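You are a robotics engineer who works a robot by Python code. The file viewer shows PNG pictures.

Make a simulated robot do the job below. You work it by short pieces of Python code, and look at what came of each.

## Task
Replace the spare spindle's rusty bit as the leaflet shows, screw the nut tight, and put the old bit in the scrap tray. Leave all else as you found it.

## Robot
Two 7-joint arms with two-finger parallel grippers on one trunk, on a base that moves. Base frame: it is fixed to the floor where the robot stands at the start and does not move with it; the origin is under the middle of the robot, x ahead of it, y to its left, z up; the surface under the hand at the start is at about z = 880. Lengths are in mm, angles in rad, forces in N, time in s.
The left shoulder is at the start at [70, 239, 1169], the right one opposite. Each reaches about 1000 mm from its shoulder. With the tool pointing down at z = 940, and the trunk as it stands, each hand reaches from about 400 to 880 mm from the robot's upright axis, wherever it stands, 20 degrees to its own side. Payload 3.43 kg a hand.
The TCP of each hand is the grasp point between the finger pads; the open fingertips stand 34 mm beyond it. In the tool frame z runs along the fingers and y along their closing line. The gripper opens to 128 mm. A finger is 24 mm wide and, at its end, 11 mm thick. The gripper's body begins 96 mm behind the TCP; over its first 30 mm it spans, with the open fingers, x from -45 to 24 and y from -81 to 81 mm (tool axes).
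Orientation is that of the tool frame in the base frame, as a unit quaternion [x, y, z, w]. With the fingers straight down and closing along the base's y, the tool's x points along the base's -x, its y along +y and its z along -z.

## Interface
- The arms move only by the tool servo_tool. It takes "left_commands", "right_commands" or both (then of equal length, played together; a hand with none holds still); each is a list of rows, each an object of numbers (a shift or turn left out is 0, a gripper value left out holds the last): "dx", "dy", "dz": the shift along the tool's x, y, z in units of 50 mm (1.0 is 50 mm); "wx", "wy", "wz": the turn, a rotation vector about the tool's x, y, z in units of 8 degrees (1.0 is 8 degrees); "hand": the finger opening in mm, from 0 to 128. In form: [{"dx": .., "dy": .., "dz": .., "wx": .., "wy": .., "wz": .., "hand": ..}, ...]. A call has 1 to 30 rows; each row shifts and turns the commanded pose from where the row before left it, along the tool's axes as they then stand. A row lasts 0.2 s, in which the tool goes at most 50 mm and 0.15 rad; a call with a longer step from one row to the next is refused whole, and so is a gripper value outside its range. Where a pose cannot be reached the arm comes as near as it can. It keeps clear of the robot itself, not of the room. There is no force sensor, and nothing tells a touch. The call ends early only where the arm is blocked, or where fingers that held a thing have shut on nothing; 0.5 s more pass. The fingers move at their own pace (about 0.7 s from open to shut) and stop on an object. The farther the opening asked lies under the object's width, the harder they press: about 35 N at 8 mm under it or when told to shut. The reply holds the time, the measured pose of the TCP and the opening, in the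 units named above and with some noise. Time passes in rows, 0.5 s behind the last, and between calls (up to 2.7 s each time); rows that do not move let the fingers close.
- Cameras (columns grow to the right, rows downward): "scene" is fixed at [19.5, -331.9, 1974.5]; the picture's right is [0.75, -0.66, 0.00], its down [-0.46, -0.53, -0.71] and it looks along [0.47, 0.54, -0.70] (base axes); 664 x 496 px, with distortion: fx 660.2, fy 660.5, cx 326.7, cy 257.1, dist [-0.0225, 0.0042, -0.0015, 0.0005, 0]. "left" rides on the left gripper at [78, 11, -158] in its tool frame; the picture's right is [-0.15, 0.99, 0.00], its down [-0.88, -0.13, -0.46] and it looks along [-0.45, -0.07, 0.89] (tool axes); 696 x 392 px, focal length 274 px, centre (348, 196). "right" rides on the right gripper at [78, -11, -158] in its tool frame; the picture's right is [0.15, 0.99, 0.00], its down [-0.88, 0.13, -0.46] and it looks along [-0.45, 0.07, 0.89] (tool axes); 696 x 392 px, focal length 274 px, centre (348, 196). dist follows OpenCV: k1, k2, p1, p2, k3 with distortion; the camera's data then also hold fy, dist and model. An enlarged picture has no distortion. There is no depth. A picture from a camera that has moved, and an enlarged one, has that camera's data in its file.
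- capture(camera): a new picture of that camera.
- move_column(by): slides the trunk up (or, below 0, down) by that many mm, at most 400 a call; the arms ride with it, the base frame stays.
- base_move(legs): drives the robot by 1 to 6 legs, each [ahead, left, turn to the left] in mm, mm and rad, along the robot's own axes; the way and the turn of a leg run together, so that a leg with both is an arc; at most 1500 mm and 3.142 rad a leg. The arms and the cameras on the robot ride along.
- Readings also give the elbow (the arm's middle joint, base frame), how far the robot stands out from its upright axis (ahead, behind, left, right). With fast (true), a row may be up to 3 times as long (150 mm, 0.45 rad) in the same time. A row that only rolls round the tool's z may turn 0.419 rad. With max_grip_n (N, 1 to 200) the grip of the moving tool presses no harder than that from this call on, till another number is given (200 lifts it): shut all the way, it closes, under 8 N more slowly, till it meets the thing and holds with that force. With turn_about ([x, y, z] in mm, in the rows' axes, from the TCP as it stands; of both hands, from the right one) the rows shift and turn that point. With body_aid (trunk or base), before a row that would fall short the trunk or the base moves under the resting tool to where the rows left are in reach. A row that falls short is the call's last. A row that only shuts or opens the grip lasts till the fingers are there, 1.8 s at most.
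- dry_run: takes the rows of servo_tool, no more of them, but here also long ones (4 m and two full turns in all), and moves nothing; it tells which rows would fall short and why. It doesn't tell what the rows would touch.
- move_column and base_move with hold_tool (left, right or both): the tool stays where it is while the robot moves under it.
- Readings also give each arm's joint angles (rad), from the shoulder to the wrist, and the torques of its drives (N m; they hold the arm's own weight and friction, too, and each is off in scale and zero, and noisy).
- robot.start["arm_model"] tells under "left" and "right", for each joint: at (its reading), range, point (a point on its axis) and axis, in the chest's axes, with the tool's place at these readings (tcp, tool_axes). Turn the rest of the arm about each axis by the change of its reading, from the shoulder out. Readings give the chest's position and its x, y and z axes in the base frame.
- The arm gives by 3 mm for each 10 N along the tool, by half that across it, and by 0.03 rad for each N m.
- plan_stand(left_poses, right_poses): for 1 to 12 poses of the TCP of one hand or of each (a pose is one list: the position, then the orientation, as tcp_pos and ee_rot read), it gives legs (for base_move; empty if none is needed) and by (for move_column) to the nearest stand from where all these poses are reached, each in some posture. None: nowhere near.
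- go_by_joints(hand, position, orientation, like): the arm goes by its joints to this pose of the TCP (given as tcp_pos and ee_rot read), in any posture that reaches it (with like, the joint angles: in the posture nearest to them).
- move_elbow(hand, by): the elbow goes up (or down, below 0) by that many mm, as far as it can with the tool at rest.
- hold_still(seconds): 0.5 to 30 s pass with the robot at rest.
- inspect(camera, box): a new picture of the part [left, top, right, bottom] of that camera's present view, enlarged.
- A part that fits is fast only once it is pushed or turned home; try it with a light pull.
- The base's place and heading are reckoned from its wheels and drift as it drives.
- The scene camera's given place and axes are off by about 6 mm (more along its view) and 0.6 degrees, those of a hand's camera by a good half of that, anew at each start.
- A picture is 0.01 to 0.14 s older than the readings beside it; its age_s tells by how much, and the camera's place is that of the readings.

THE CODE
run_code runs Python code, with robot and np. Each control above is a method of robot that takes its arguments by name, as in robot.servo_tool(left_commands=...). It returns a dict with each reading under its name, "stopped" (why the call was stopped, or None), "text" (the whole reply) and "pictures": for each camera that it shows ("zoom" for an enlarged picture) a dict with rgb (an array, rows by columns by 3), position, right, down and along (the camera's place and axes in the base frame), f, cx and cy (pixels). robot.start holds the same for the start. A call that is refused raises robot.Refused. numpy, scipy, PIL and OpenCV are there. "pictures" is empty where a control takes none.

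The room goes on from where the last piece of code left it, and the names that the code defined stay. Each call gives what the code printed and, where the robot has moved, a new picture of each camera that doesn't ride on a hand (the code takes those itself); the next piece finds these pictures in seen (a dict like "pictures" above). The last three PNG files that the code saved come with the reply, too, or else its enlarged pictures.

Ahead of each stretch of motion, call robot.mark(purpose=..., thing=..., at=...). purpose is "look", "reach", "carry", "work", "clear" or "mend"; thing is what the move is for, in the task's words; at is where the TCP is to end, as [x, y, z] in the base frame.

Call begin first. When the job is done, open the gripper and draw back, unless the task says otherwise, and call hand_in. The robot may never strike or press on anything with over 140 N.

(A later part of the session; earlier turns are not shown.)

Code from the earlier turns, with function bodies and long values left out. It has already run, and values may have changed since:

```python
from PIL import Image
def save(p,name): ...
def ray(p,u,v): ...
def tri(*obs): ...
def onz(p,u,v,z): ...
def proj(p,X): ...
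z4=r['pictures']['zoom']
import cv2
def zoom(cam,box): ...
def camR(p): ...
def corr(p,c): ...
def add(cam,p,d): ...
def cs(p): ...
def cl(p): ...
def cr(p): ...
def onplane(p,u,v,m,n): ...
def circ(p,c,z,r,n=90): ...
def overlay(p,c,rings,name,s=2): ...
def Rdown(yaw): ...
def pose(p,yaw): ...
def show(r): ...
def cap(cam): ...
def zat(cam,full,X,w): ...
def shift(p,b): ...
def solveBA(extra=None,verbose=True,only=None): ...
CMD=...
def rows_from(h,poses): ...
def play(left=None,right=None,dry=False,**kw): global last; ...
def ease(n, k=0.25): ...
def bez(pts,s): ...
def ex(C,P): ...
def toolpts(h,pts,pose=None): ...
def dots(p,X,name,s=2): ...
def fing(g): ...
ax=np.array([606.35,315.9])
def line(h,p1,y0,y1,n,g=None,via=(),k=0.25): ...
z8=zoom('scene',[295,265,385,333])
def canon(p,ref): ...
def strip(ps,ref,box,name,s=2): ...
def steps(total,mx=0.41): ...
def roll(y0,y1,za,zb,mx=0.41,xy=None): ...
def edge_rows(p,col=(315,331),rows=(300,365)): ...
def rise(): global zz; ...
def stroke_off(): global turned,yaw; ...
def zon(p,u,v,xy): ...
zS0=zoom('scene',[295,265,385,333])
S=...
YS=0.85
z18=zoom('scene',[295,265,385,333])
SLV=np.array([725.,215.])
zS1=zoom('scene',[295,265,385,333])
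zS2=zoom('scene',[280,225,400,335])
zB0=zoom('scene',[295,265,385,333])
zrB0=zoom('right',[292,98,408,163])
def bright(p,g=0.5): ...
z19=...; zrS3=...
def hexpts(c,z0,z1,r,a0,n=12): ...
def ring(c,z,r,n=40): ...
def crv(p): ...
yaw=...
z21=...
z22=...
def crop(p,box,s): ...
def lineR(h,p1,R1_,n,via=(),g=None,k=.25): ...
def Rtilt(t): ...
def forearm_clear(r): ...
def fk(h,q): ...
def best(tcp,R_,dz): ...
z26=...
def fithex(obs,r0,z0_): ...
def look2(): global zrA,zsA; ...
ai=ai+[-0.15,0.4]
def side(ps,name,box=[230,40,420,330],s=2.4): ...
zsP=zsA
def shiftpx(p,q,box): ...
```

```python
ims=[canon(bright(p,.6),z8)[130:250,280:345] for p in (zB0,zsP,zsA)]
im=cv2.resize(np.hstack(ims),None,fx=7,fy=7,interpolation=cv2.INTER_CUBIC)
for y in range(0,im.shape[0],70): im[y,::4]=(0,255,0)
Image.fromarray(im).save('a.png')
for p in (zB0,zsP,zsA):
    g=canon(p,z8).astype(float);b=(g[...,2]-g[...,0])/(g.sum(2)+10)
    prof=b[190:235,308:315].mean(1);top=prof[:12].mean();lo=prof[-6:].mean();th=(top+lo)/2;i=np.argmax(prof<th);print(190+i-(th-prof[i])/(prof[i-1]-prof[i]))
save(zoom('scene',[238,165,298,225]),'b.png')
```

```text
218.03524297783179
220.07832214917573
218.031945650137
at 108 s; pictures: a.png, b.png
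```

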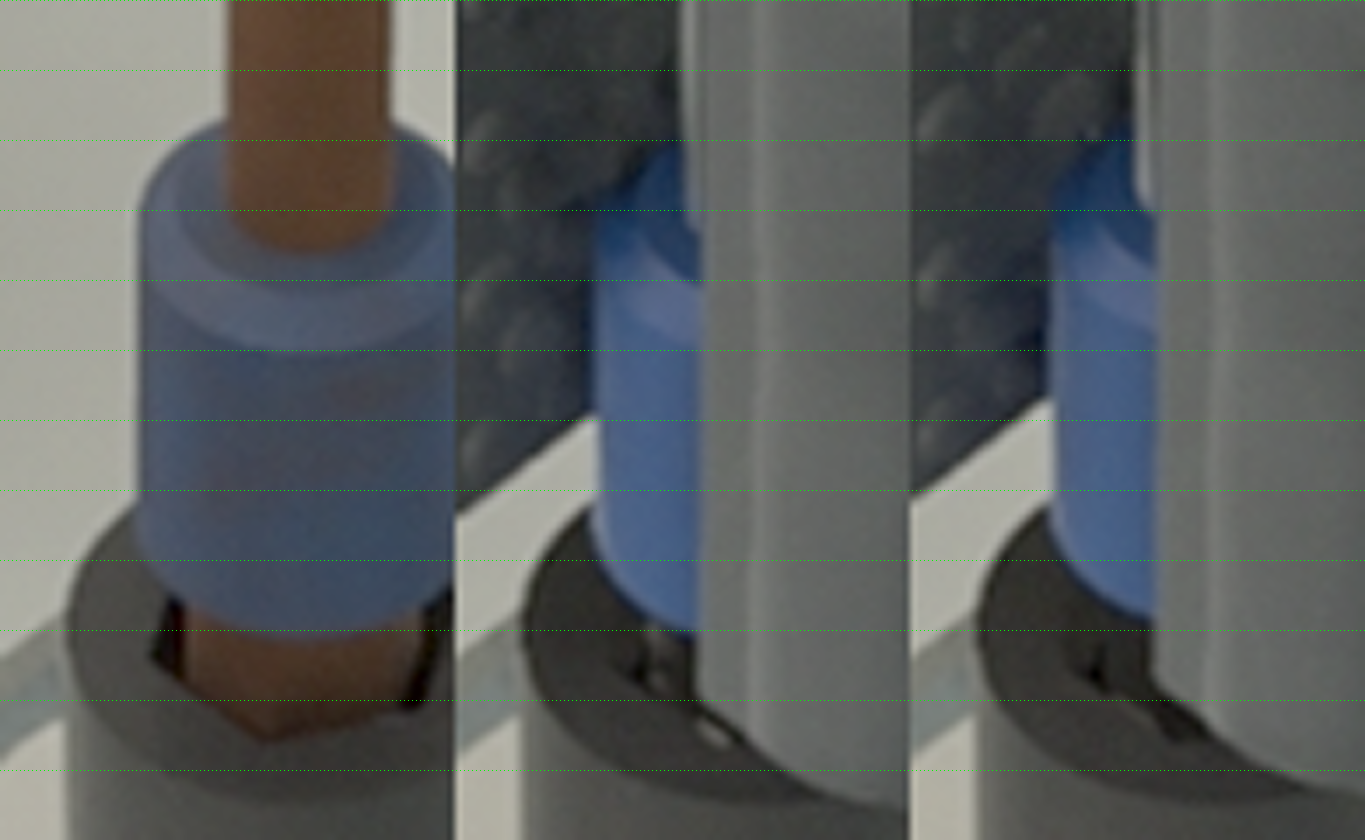

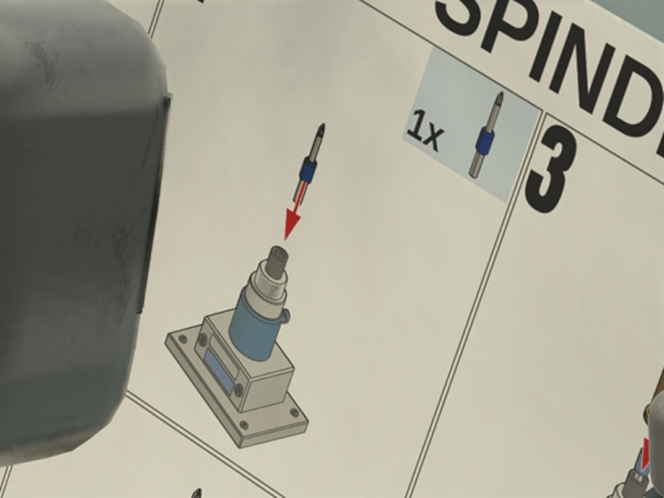

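```python
robot.mark(purpose="work",thing="new cross bit (press home again)",at=[float(ai[0]),float(ai[1]),1060.])
r=play(right=[(np.array([*ai,z]),Rdown(yaw),None) for z in (1066,1074,1079,1076,1072,1066,1061,1057,1053,1049,1046.5,1046.5)])
look2();zsP2=zsA;zrP2=zrA
print('finger shift px',shiftpx(zsP,zsA,[240,150,298,285]))
def collar(p):
    g=canon(p,z8).astype(float);b=(g[...,2]-g[...,0])/(g.sum(2)+10)
    prof=b[190:235,308:315].mean(1);top=prof[:12].mean();lo=prof[-6:].mean();th=(top+lo)/2;i=np.argmax(prof<th);return 190+i-(th-prof[i])/(prof[i-1]-prof[i])
print(collar(zsA))
if not r['stopped'] and abs(collar(zsA)-220.1)<1.5:
    r=play(right=[(np.array([*ai,z]),Rdown(yaw),None) for z in (1052,1057,1060,1061.4,1061.4)])
    look2();print('finger shift px',shiftpx(zsP2,zsA,[240,150,298,285]),collar(zsA))
side([zB0,zsP2,zsA],'b.png')
```

```text
right t 111.1 tcp [609.1, 315.5, 1055.7] err [1.7 0.2 9.2] roterr [-0.004 -0.002 -0.002] gap 11.5 
   q [1.627, -0.119, -1.7, 1.665, -1.531, 1.431, -1.454] tau [17.46, 6.03, 2.13, -2.47, -0.09, -0.33, -0.18] elbow [642.4, -18.3, 1339.7]
finger shift px (array([-0.89,  9.17], dtype=float32), 0.972)
218.7304483510838
right t 112.2 tcp [607.7, 315.5, 1060.4] err [ 0.3  0.2 -1. ] roterr [-0.006  0.002 -0.002] gap 11.4 
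   q [1.637, -0.117, -1.691, 1.667, -1.517, 1.44, -1.456] tau [26.52, 7.05, 9.88, -3.39, -0.2, 0.02, -0.25] elbow [641.4, -19.0, 1343.7]
finger shift px (array([  0.27, -15.41], dtype=float32), 0.971) 200.84249352268046
at 112 s; pictures: scene, a.png, b.png
```

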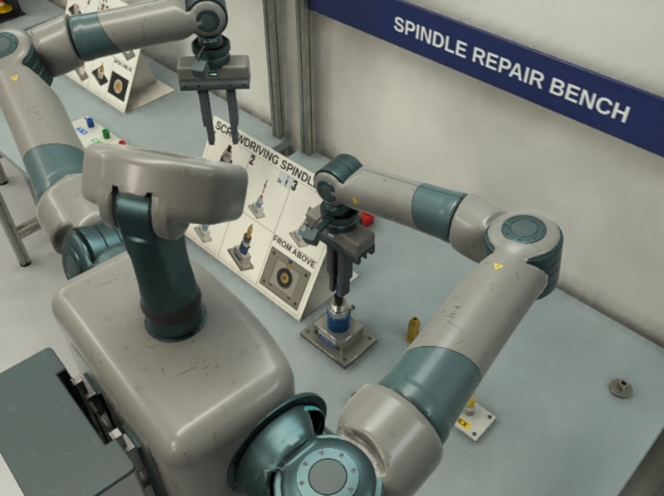

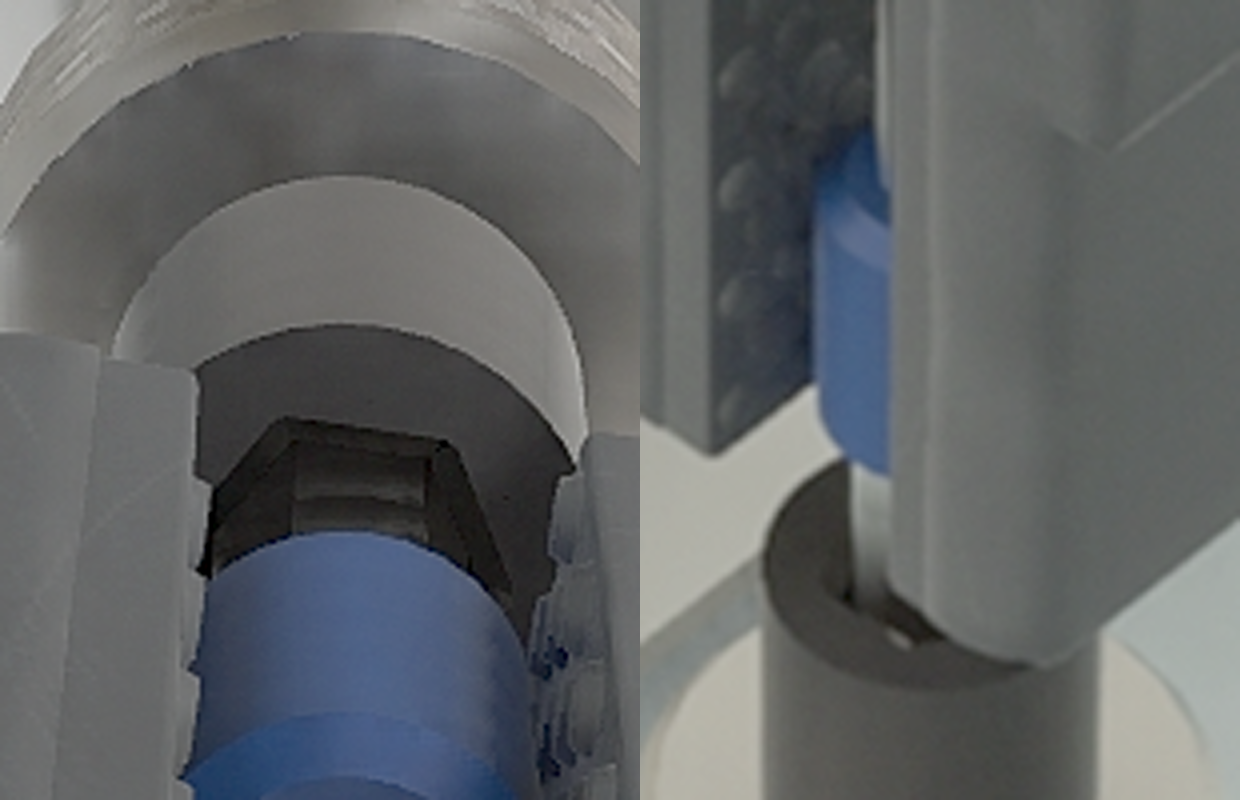

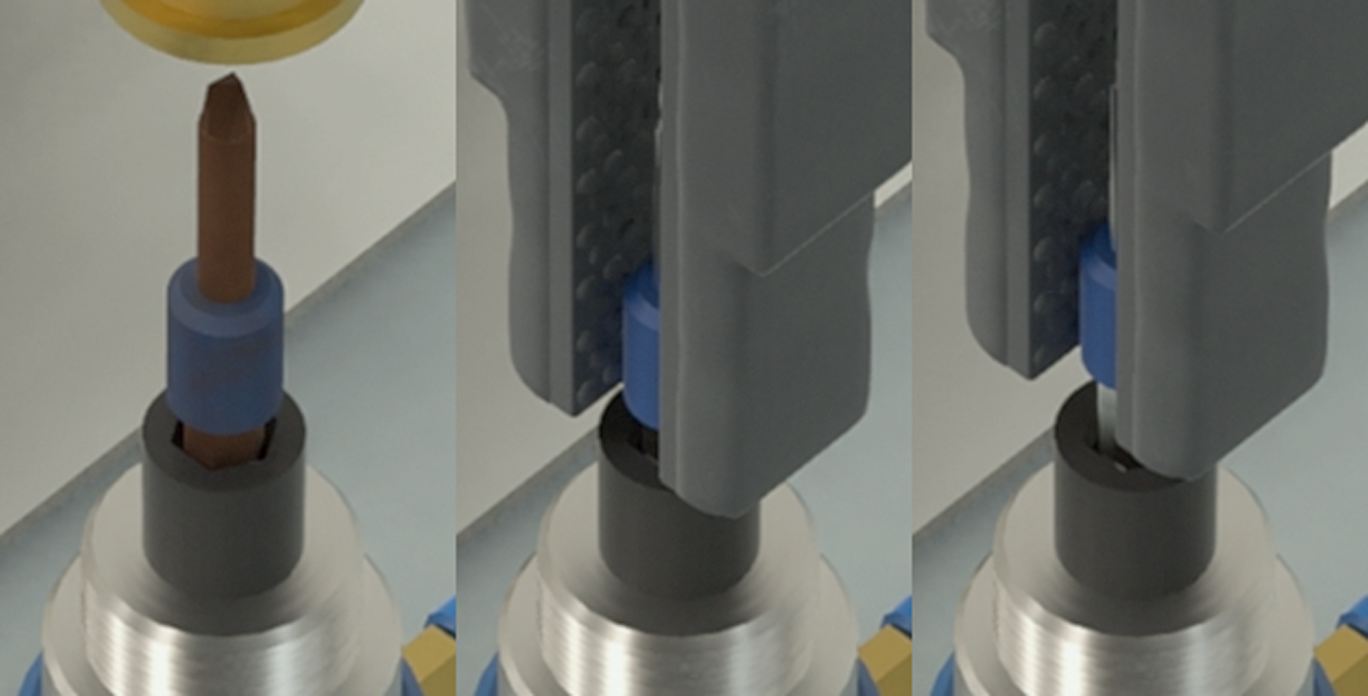

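```python
ref=dict(rgb=canon(z4,z8))
def tipx(p):
    g=canon(p,z8).astype(float);o=[]
    for rows in((84,92),):
        pr=g[rows[0]:rows[1],300:350,2].mean(0);bg=np.r_[pr[:6],pr[-6:]].mean();w=np.clip((bg-pr)/(bg-pr.min()),0,1);w=np.clip((w-.25)/.4,0,1);o.append(round(300+(w*np.arange(50)).sum()/w.sum(),2))
    return o
for n_,p in dict(z4=z4,z8=z8,zS0=zS0,z18=z18,zS1=zS1,zB0=zB0,z21=z21,z22=z22).items(): print(n_,tipx(p))
ims=[canon(bright(p,.7),z8)[60:140,295:355] for p in (z4,zS0,zS1,zB0,z22)]
im=cv2.resize(np.hstack(ims),None,fx=4.5,fy=4.5,interpolation=cv2.INTER_CUBIC);Image.fromarray(im).save('a.png')
ims=[canon(bright(p,.6),z8)[130:250,280:345] for p in (zB0,zsP,zsP2)]
im=cv2.resize(np.hstack(ims),None,fx=7,fy=7,interpolation=cv2.INTER_CUBIC)
for y in range(0,im.shape[0],70): im[y,::4]=(0,255,0)
Image.fromarray(im).save('b.png')
```

```text
z4 [np.float64(323.75)]
z8 [np.float64(324.06)]
zS0 [np.float64(324.06)]
z18 [np.float64(324.06)]
zS1 [np.float64(324.1)]
zB0 [np.float64(324.08)]
z21 [np.float64(324.09)]
z22 [np.float64(324.11)]
at 112 s; pictures: a.png, b.png
```

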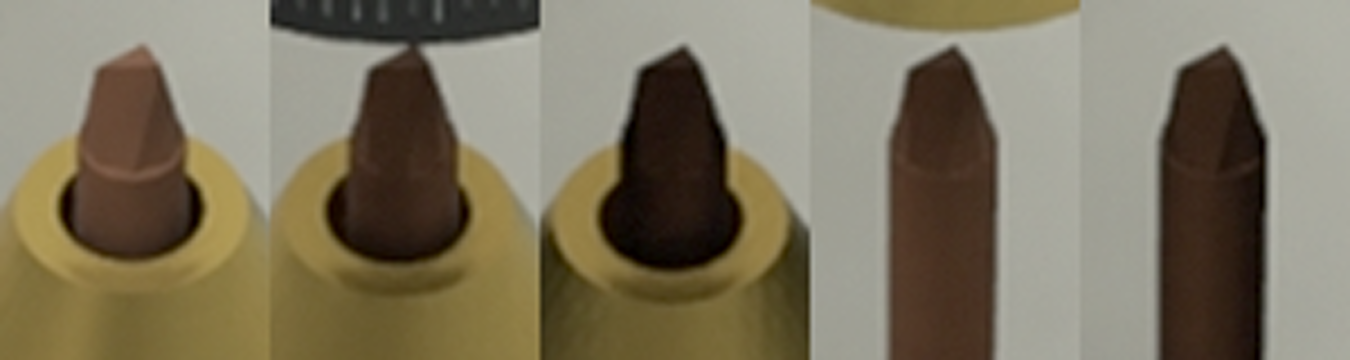

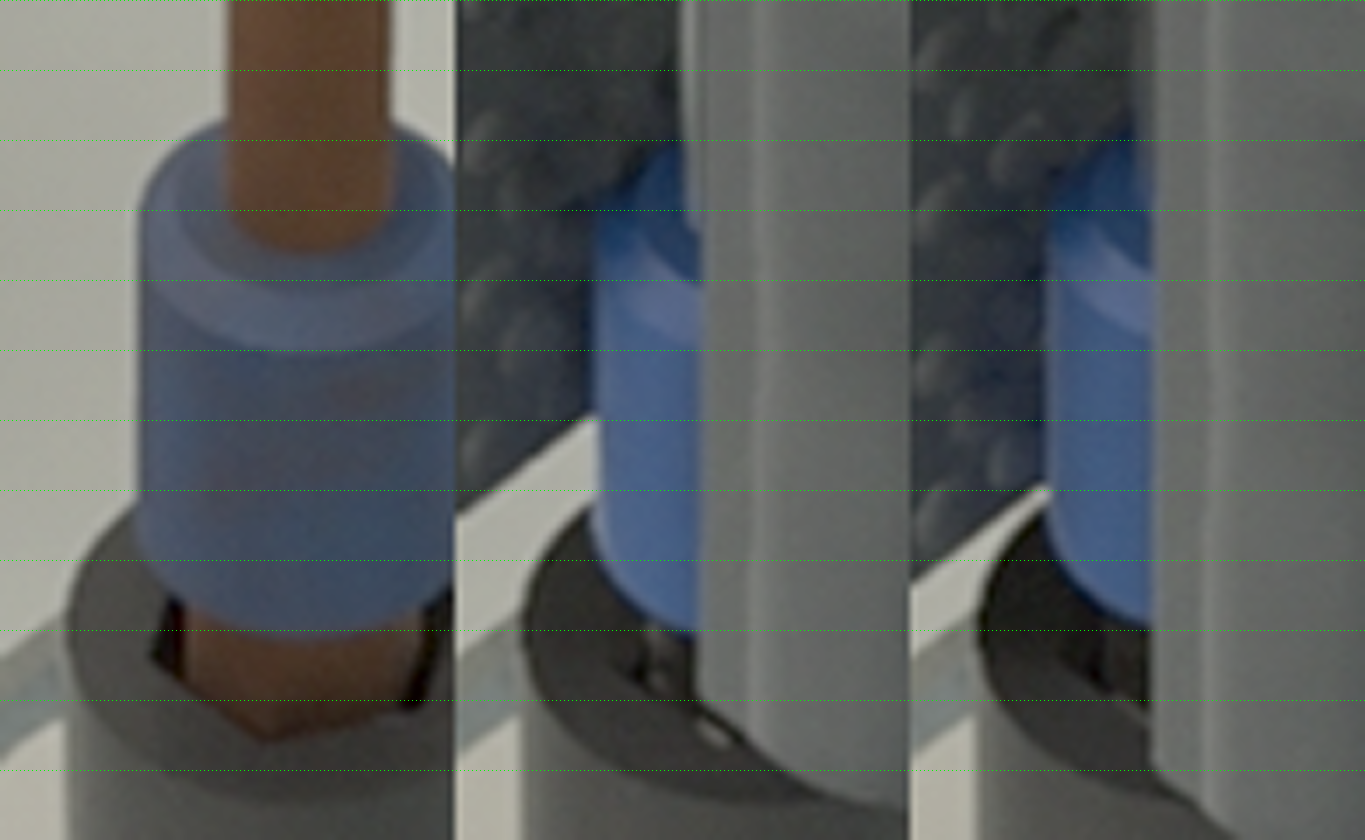

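```python
robot.mark(purpose="mend",thing="new cross bit (regrip above the collar to press it home)",at=[float(ai[0]),float(ai[1]),1076.])
ai=ai+[0,-0.2]
Z=lambda z,g=None:(np.array([*ai,z]),Rdown(yaw),g)
r=play(right=[Z(1057),Z(1054),Z(1054,20),Z(1062),Z(1073),Z(1078.5),Z(1078.5),Z(1078.5,0)])
zsG=zoom('scene',[295,255,385,323]);zrG=zoom('right',[292,130,408,205])
side([zB0,zsP,zsG],'b.png');save(bright(zrG,.7),'a.png')
```

```text
right t 114.5 tcp [607.2, 315.0, 1078.8] err [-0.2 -0.1  0.3] roterr [ 0.    -0.004 -0.002] gap 5.3 
   q [1.66, -0.108, -1.667, 1.681, -1.501, 1.452, -1.45] tau [25.4, 8.3, 9.43, -2.63, 0.06, 0.22, -0.18] elbow [640.0, -21.0, 1355.1]
at 115 s; pictures: scene, b.png, a.png
```

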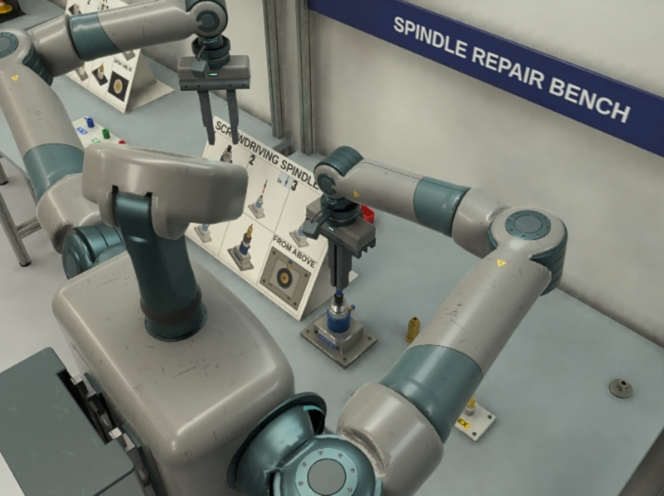

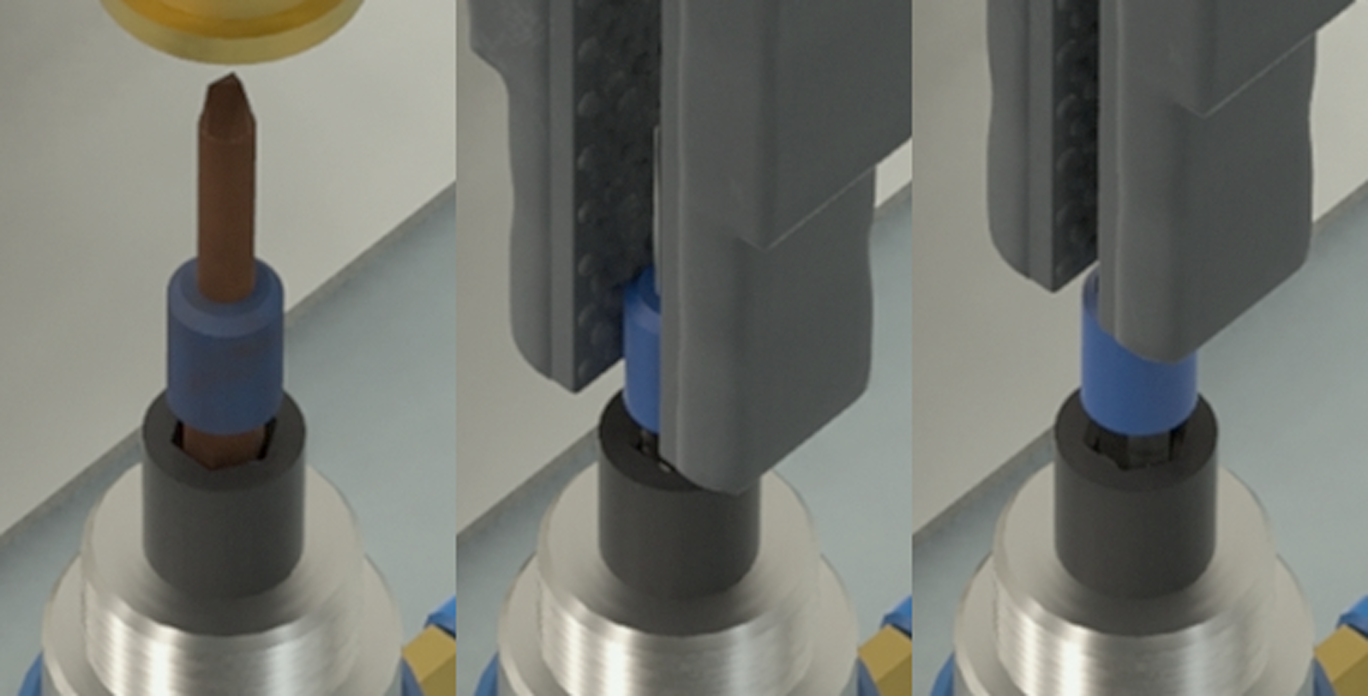

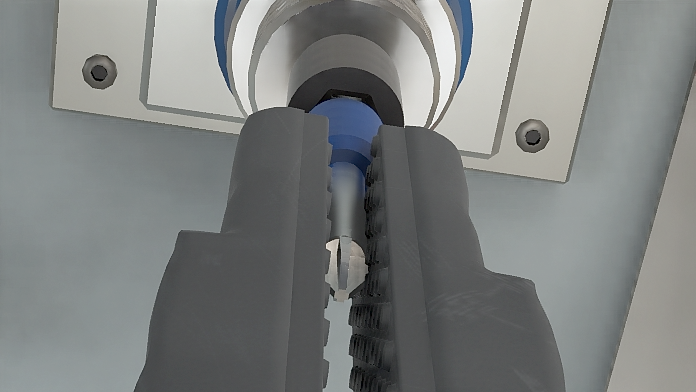

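```python
robot.mark(purpose="work",thing="new cross bit (lift clear and press home)",at=[float(ai[0]),float(ai[1]),1076.])
ai=ai+[-0.1,0.2]
r=play(right=[Z(z) for z in (1082,1090,1102,1111,1111,1104,1098,1096)])
look2()
```

```text
right t 116.5 tcp [608.3, 316.7, 1097.0] err [1.  1.4 1. ] roterr [-0.002 -0.004 -0.002] gap 5.3 
   q [1.682, -0.108, -1.642, 1.679, -1.475, 1.473, -1.452] tau [25.13, 8.01, 8.99, -3.19, -0.05, -0.08, -0.17] elbow [640.2, -20.7, 1363.8]
at 117 s; pictures: scene, a.png
```

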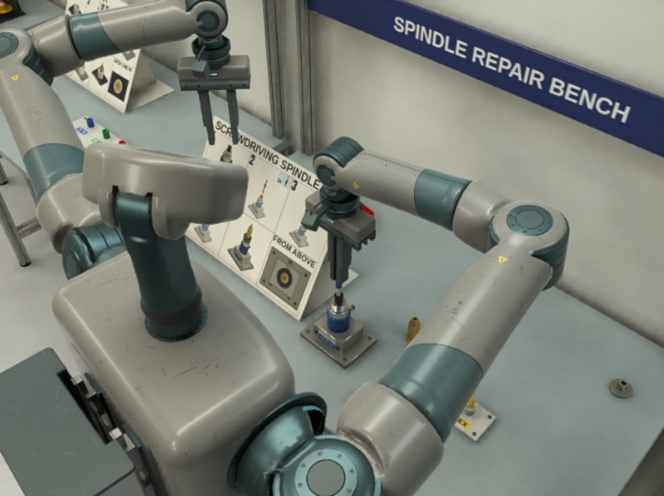

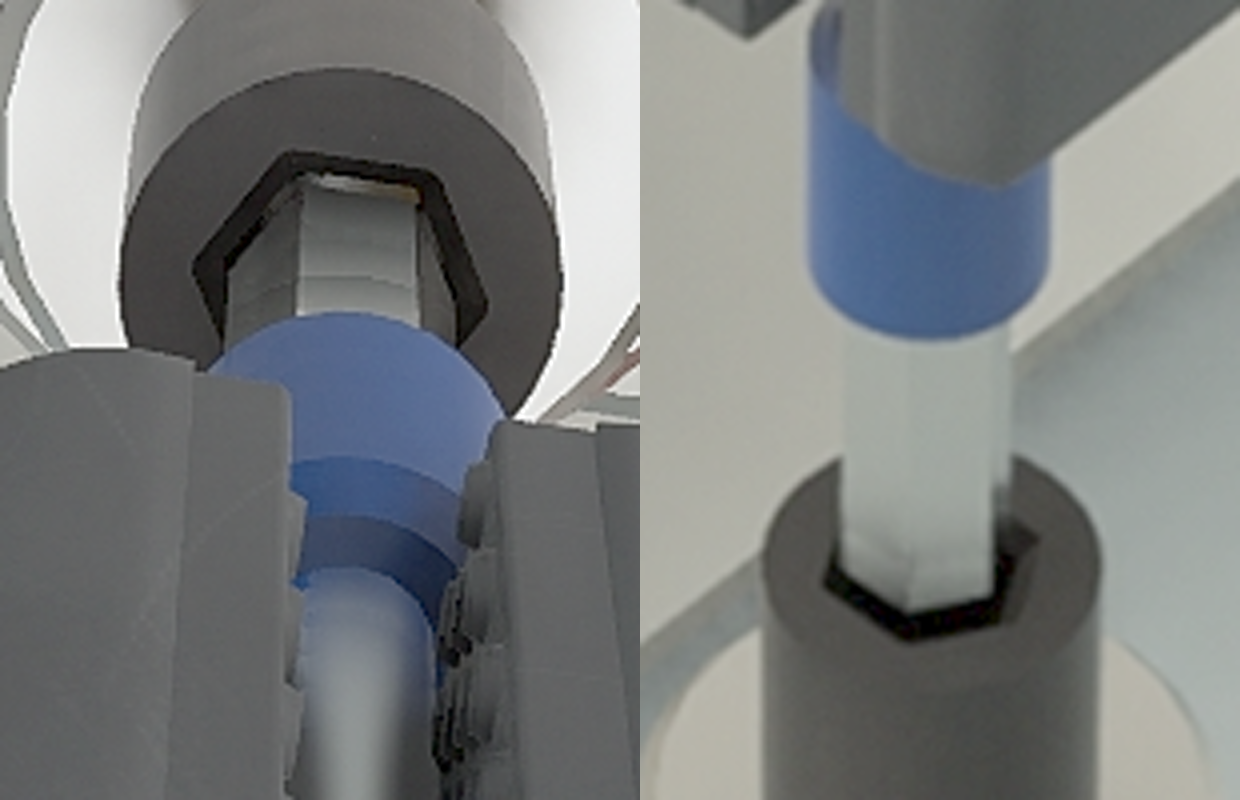

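```python
ai=ai+[0.15,-0.15]
r=play(right=[Z(z) for z in (1094,1090,1085,1080,1076,1071,1066,1062,1060,1060)])
look2();zsP3=zsA;zrP3=zrA
sh=shiftpx(zsG,zsA,[255,120,305,240]);print('finger shift px',sh,collar(zsG),collar(zsA))
side([zB0,zsG,zsA],'b.png')
```

```text
right t 118.6 tcp [607.2, 315.4, 1074.0] err [-0.2  0.2 14. ] roterr [ 0.002 -0.006 -0.002] gap 5.3 
   q [1.656, -0.113, -1.681, 1.67, -1.504, 1.44, -1.456] tau [12.61, 5.07, -2.59, -2.23, -0.01, -0.62, -0.11] elbow [641.0, -21.3, 1350.8]
finger shift px (array([-1.89,  9.93], dtype=float32), 0.991) 219.43058490781718 220.3077516138182
at 119 s; pictures: scene, a.png, b.png
```

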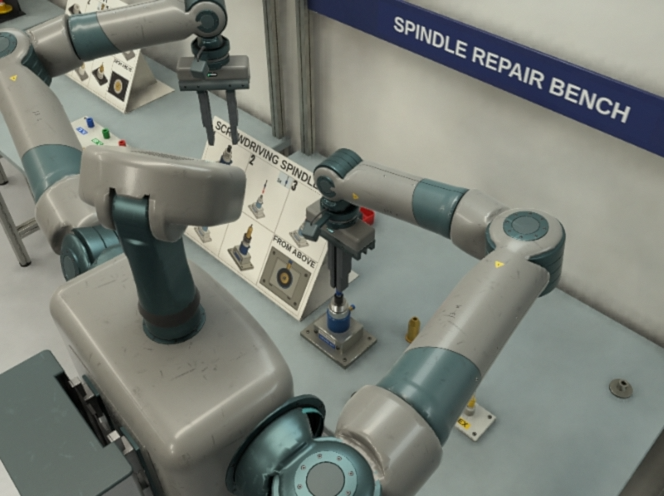

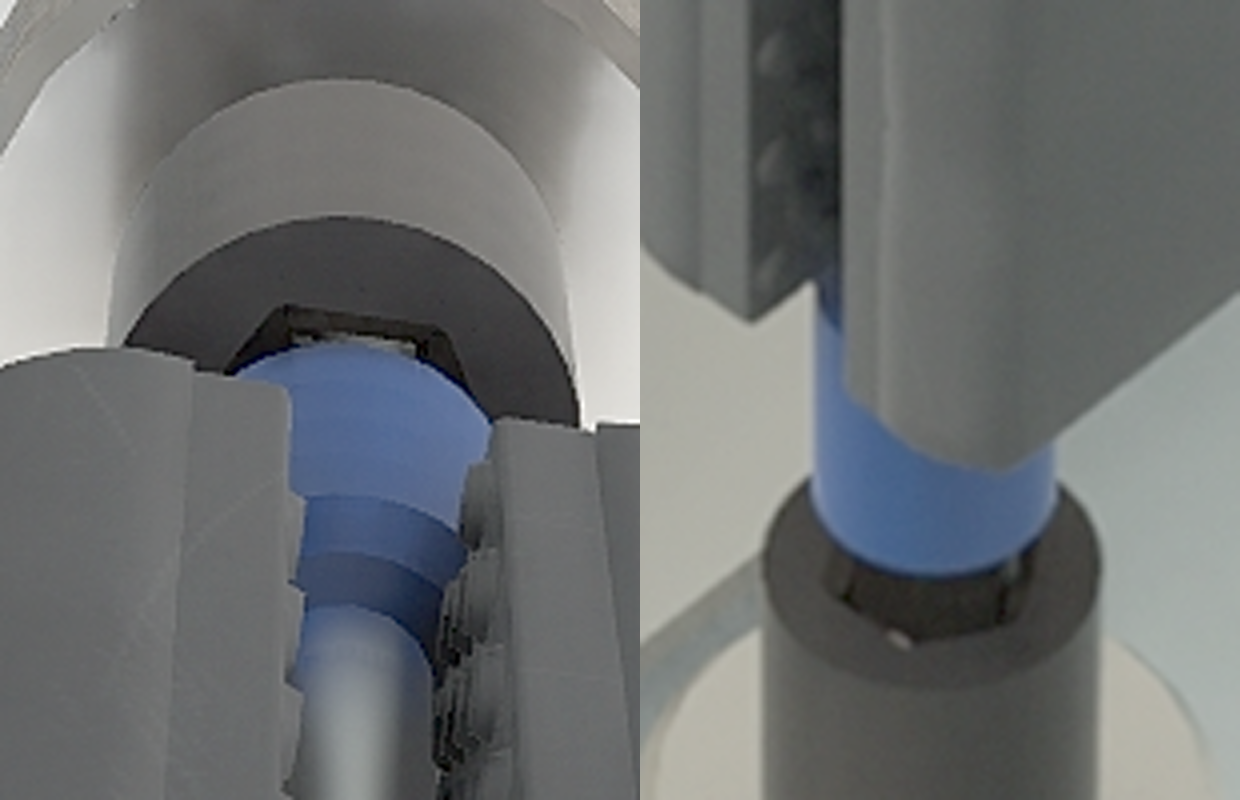

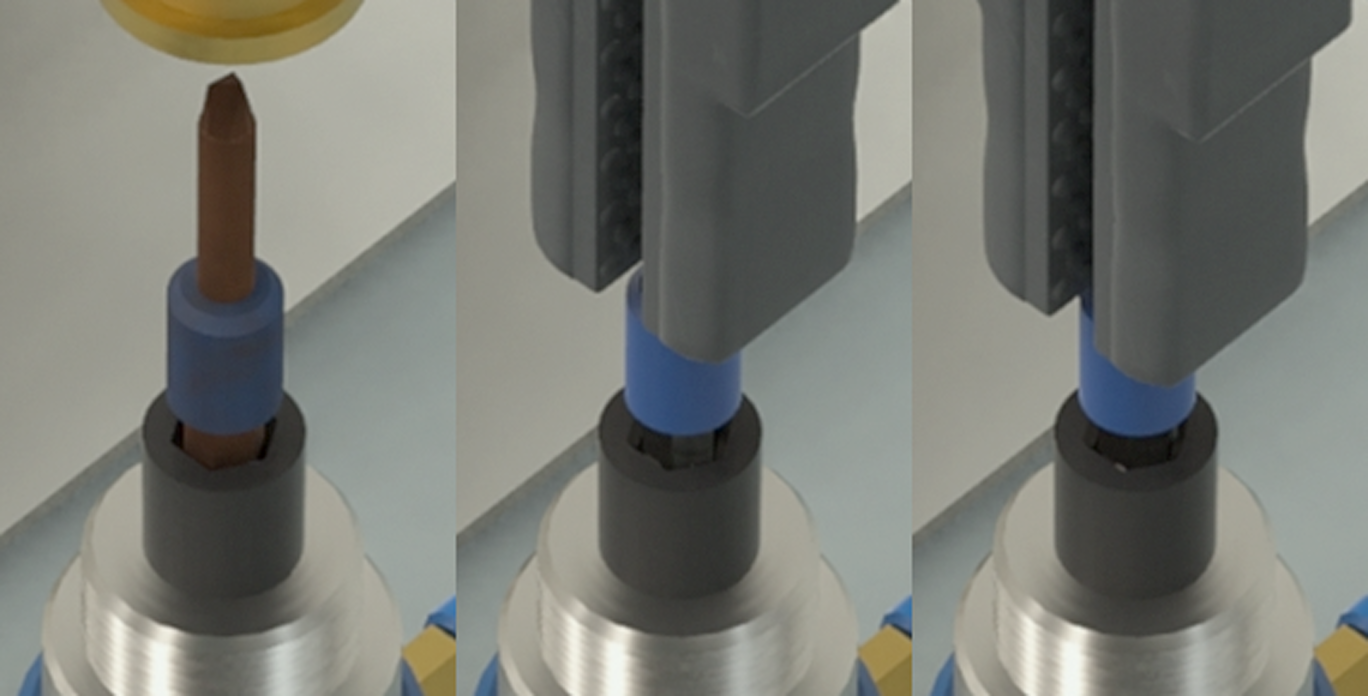

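```python
r=play(right=[Z(z) for z in (1066,1072,1075.3,1076.8,1076.8)])
look2()
print('finger shift px',shiftpx(zsP3,zsA,[255,120,305,240]),collar(zsP3),collar(zsA))
side([zB0,zsP3,zsA],'b.png')
```

```text
right t 119.8 tcp [607.5, 315.7, 1076.5] err [ 0.   0.5 -0.3] roterr [ 0.     0.    -0.002] gap 5.3 
   q [1.663, -0.112, -1.676, 1.677, -1.497, 1.445, -1.45] tau [26.08, 7.23, 9.4, -2.61, -0.05, 0.05, -0.16] elbow [641.8, -21.2, 1355.4]
finger shift px (array([ 1.02, -6.19], dtype=float32), 0.998) 220.3077516138182 213.24661263030984
at 120 s; pictures: scene, a.png, b.png
```

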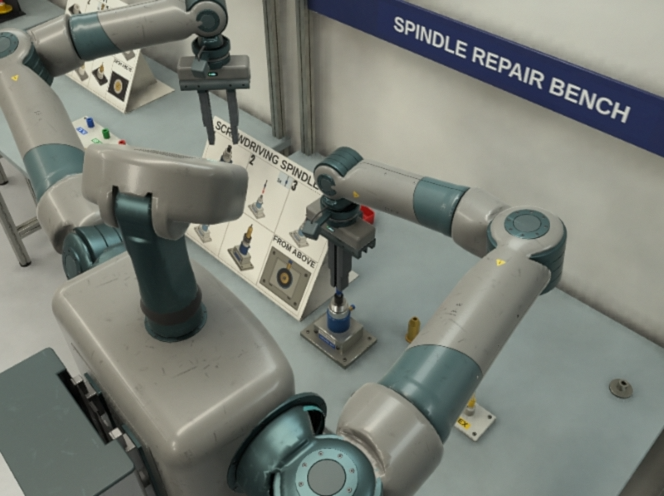

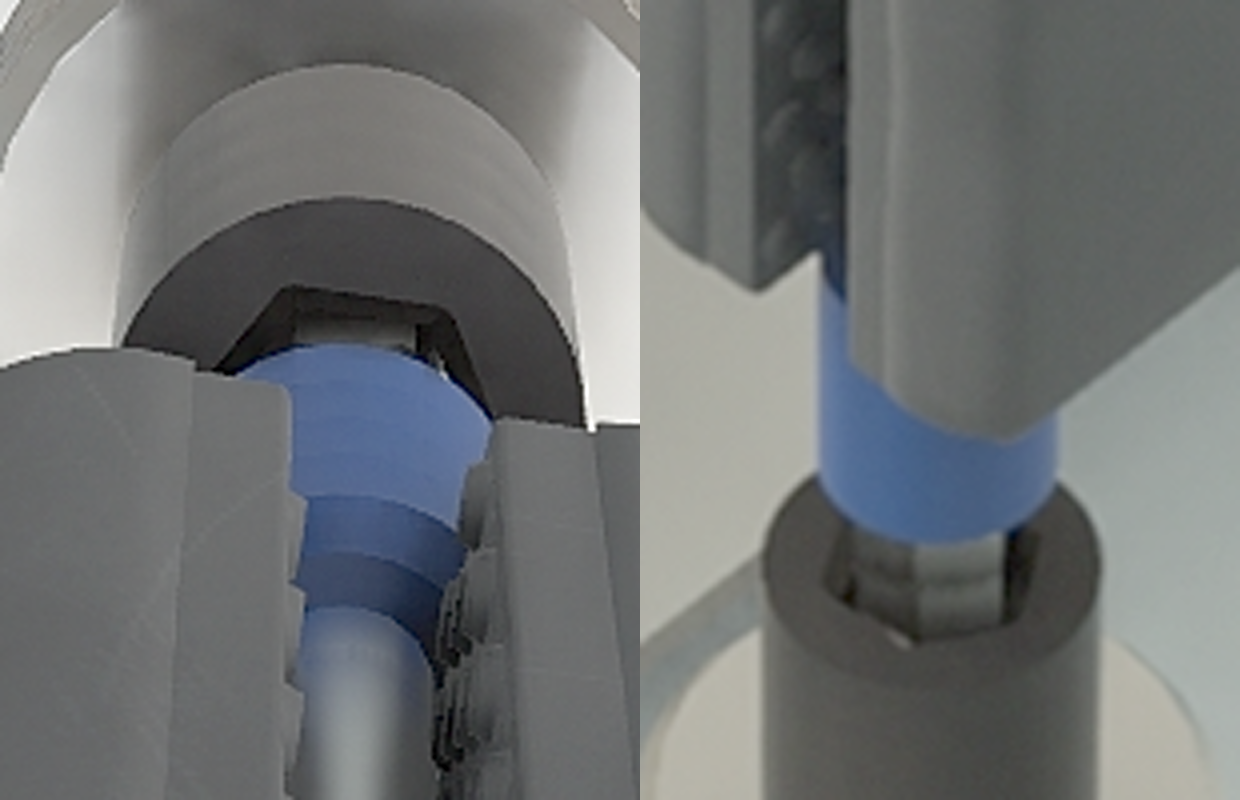

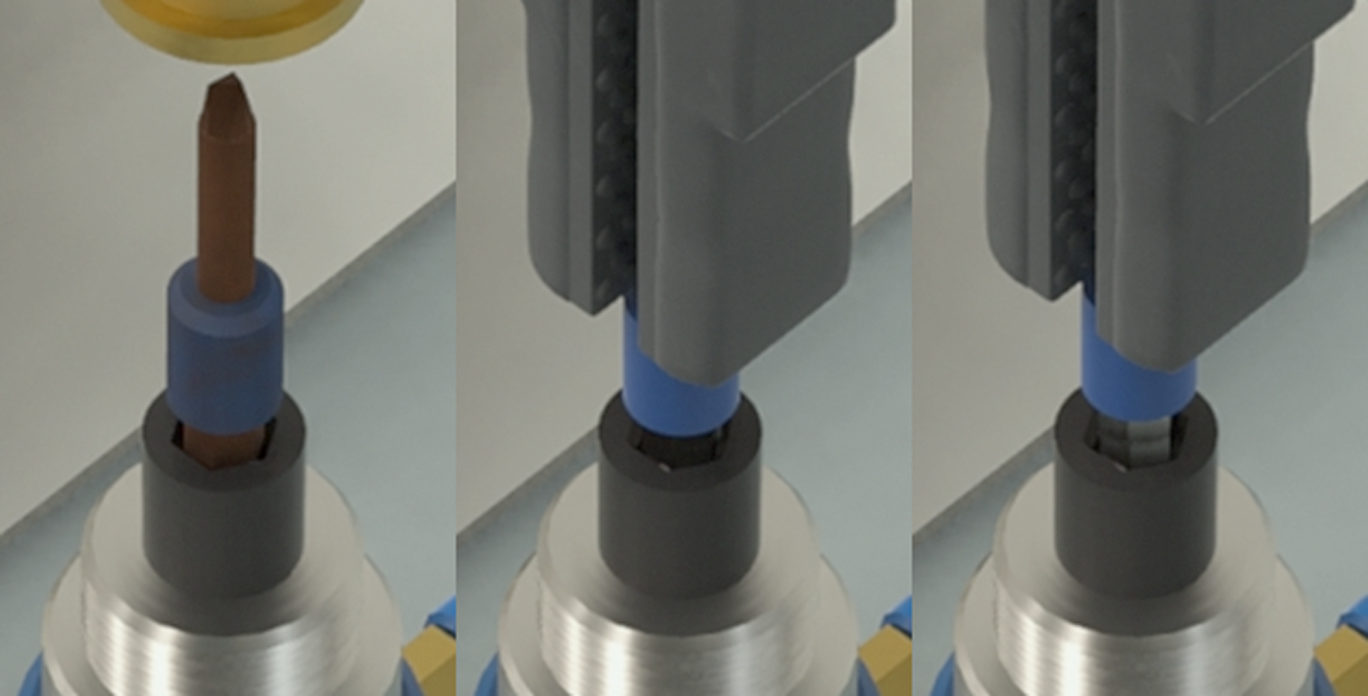

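```python
r=play(right=[Z(z) for z in (1084,1096,1105,1105,1098,1093,1090,1086,1081,1076,1072,1068,1065,1065)])
look2();print('collar',collar(zsA))
if abs(collar(zsA)-220.1)<1.6 and not r['stopped']:
    robot.mark(purpose="clear",thing="new cross bit",at=[float(ai[0]),float(ai[1]),1128.])
    r=play(right=[Z(1070),Z(1073),Z(1073,24),Z(1082,30),Z(1104,38),Z(1128,44)])
    zB1=zoom('scene',[295,265,385,333]);zrB1=zoom('right',[292,100,408,175]);print(collar(zB1))
    side([zB0,zsA,zB1],'b.png');save(bright(zrB1,.7),'a.png')
```

```text
right t 122.7 tcp [607.7, 316.5, 1076.2] err [ 0.2  1.3 11.2] roterr [ 0.002 -0.006 -0.002] gap 5.3 
   q [1.656, -0.113, -1.677, 1.674, -1.508, 1.443, -1.452] tau [16.39, 5.8, 1.88, -2.27, 0.12, -0.23, -0.24] elbow [642.0, -19.4, 1354.3]
collar 219.97623580862253
right t 124.7 tcp [608.7, 314.9, 1128.6] err [ 1.2 -0.3  0.6] roterr [ 0.    -0.002 -0.002] gap 44.1 
   q [1.726, -0.105, -1.604, 1.669, -1.424, 1.506, -1.464] tau [25.87, 8.47, 9.57, -3.63, 0.1, 0.08, -0.24] elbow [636.4, -24.0, 1386.4]
219.3892996349091
at 125 s; pictures: scene, b.png, a.png
```

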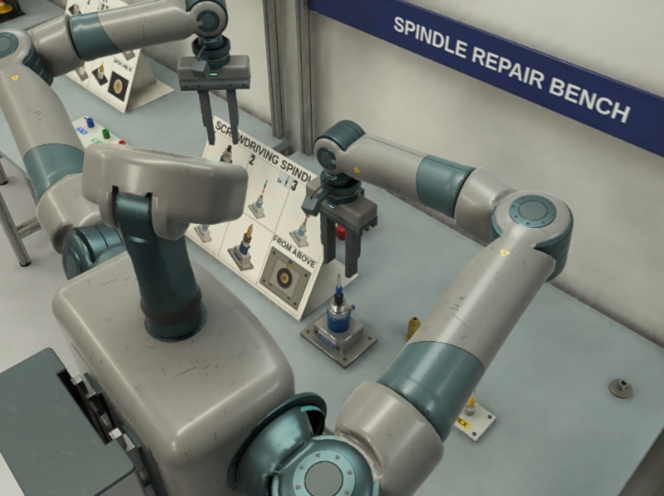

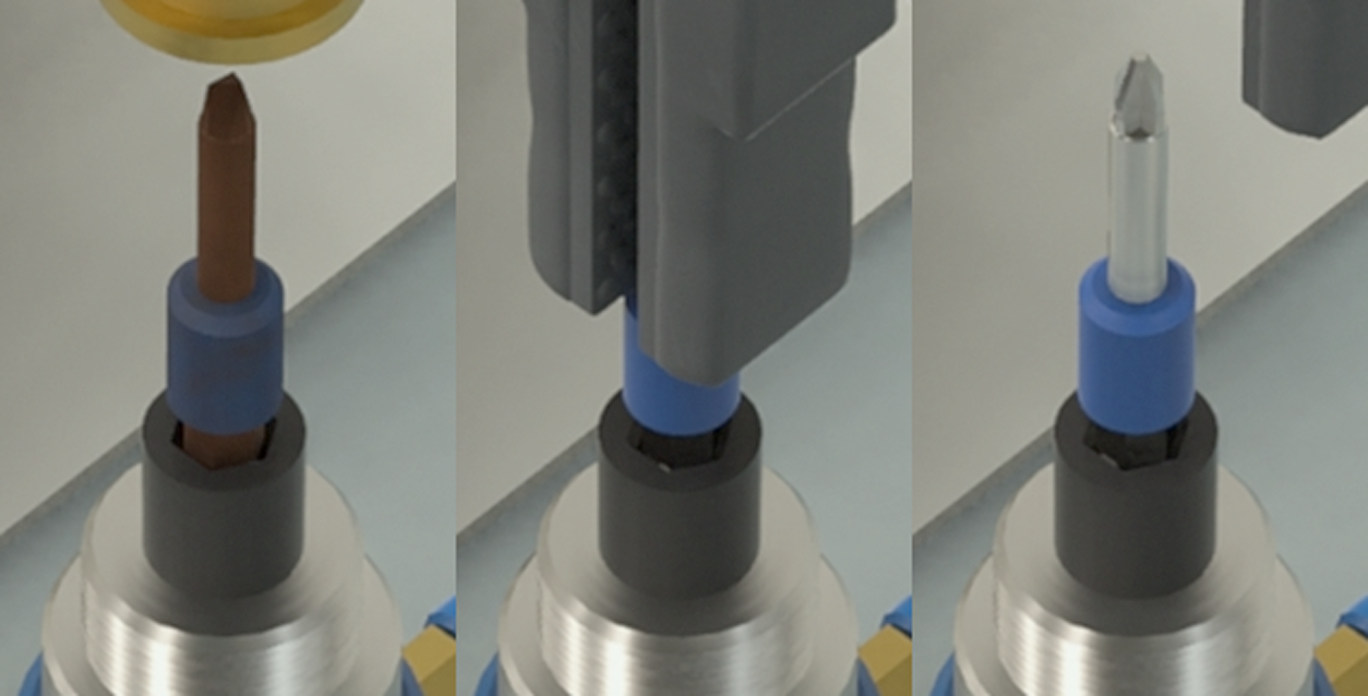

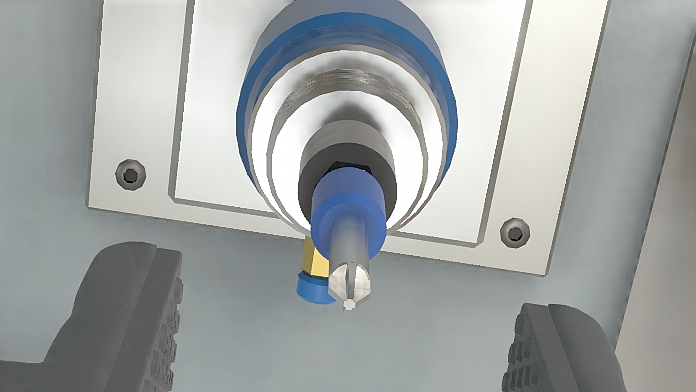

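```python
CMD['right'][0]=CMD['right'][0]+[-0.3,0.5,0]
robot.mark(purpose="reach",thing="brass sleeve",at=[725.,215.,939.5])
path=line('right',[*SLV,995],yaw,YS,9,via=[[705,232,1135],[*SLV,1090]])+[(np.array([*SLV,z]),Rdown(YS),None) for z in (978,958,944,939.5)]
r=play(right=path);yaw=YS
zrS4=zoom('right',[270,110,430,200]);z27=zat('scene',S,[*SLV,915],90)
Image.fromarray(np.vstack([zrS3['rgb'],zrS4['rgb']])).save('a.png');Image.fromarray(np.hstack([z19['rgb'],canon(z27,z19)])).save('b.png')
```

```text
right t 127.7 tcp [725.7, 213.8, 941.2] err [ 0.7 -1.2  1.7] roterr [-0.002  0.005 -0.001] gap 44.1 
   q [1.447, 0.087, -1.778, 1.492, -1.677, 1.344, -2.56] tau [28.41, 5.41, 9.01, -1.31, -0.08, -0.08, -0.14] elbow [643.2, -107.6, 1256.6]
at 128 s; pictures: scene, a.png, b.png
```

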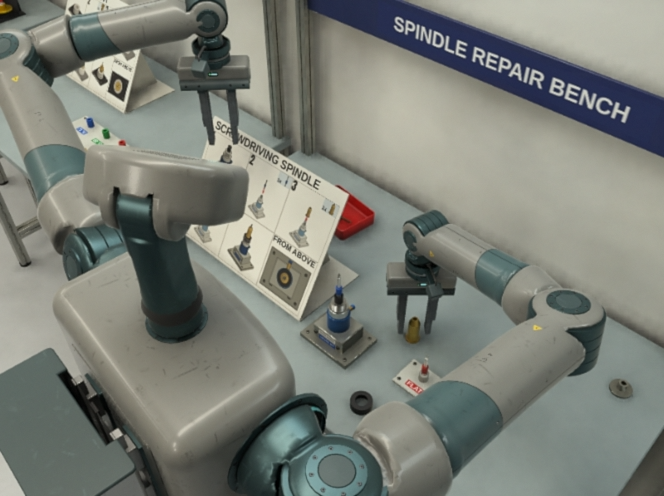

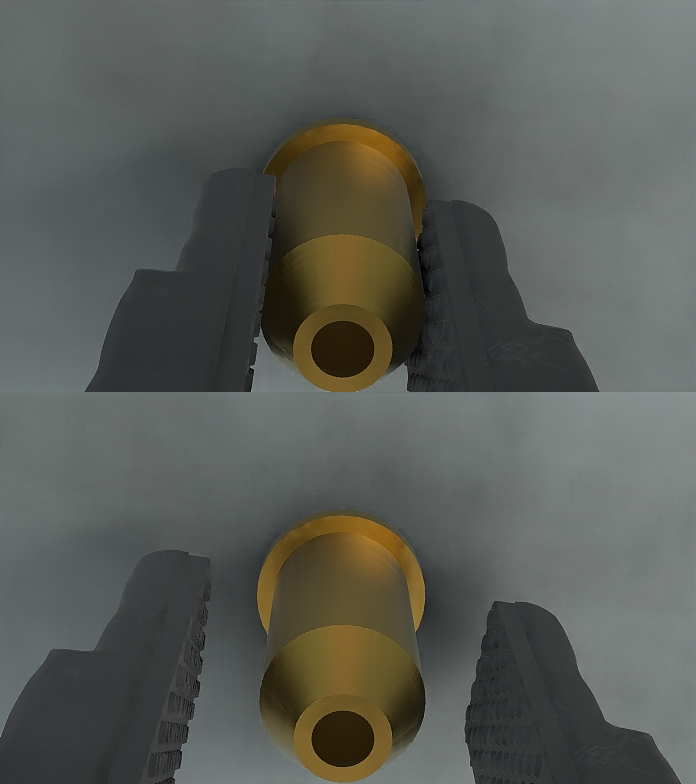

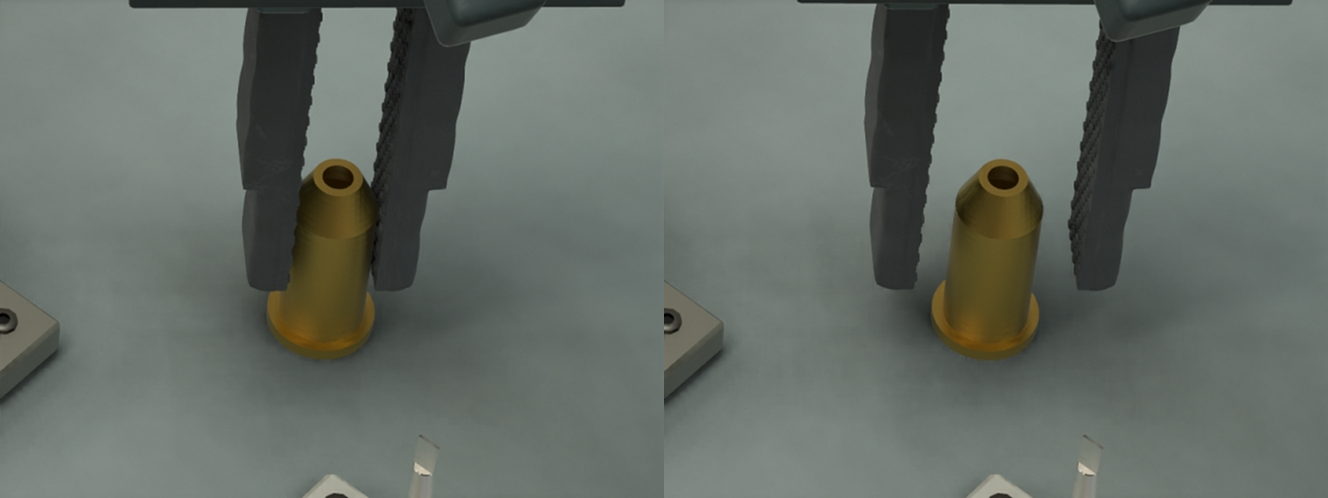

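```python
robot.mark(purpose="carry",thing="brass sleeve (onto the spindle)",at=[606.3,315.9,1058.])
p0=[(np.array([*SLV,939.5]),Rdown(yaw),12),(np.array([*SLV,945]),Rdown(yaw),None)]
s=ease(12);path=p0+[(p,Rdown(yaw),None) for p in bez([[*SLV,945],[*SLV,1150],[660,270,1200],[*ax,1172],[*ax,1152]],s)]
print([(round(np.linalg.norm(p[0][:2]-ax)),round(p[0][2]-56)) for p in path])
r=play(right=path)
zS5=zoom('scene',[280,225,400,335]);zrS5=zoom('right',[292,98,408,163])
Image.fromarray(np.vstack([bright(zrB0,.7)['rgb'],bright(zrS5,.7)['rgb']])).save('a.png')
Image.fromarray(cv2.resize(np.hstack([zS2['rgb'][40:420,240:420],zS5['rgb'][40:420,240:420]]),None,fx=2.6,fy=2.6,interpolation=cv2.INTER_CUBIC)).save('b.png')
print('sleeve in scene',shiftpx(zS2,zS5,[285,70,372,218]))
print('sleeve in hand',shiftpx(zrB0,zrS5,[250,275,440,390]),'spindle in hand',shiftpx(zrB0,zrS5,[210,5,470,150]))
```

```text
[(156, 884), (156, 889), (156, 899), (155, 921), (152, 953), (147, 986), (139, 1017), (126, 1048), (109, 1076), (86, 1099), (56, 1113), (24, 1114), (5, 1105), (0, 1096)]
right t 131.3 tcp [608.2, 316.3, 1152.9] err [1.9 0.4 0.9] roterr [-0.002  0.005  0.001] gap 23.2 
   q [1.752, -0.108, -1.566, 1.651, -1.389, 1.541, -2.234] tau [25.34, 9.26, 9.45, -3.51, -0.02, -0.08, -0.15] elbow [634.7, -21.7, 1393.6]
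sleeve in scene (array([-1.14, -5.92], dtype=float32), 0.979)
sleeve in hand (array([-0.94,  1.63], dtype=float32), 0.993) spindle in hand (array([-2.33, -5.89], dtype=float32), 0.981)
at 131 s; pictures: scene, a.png, b.png
```

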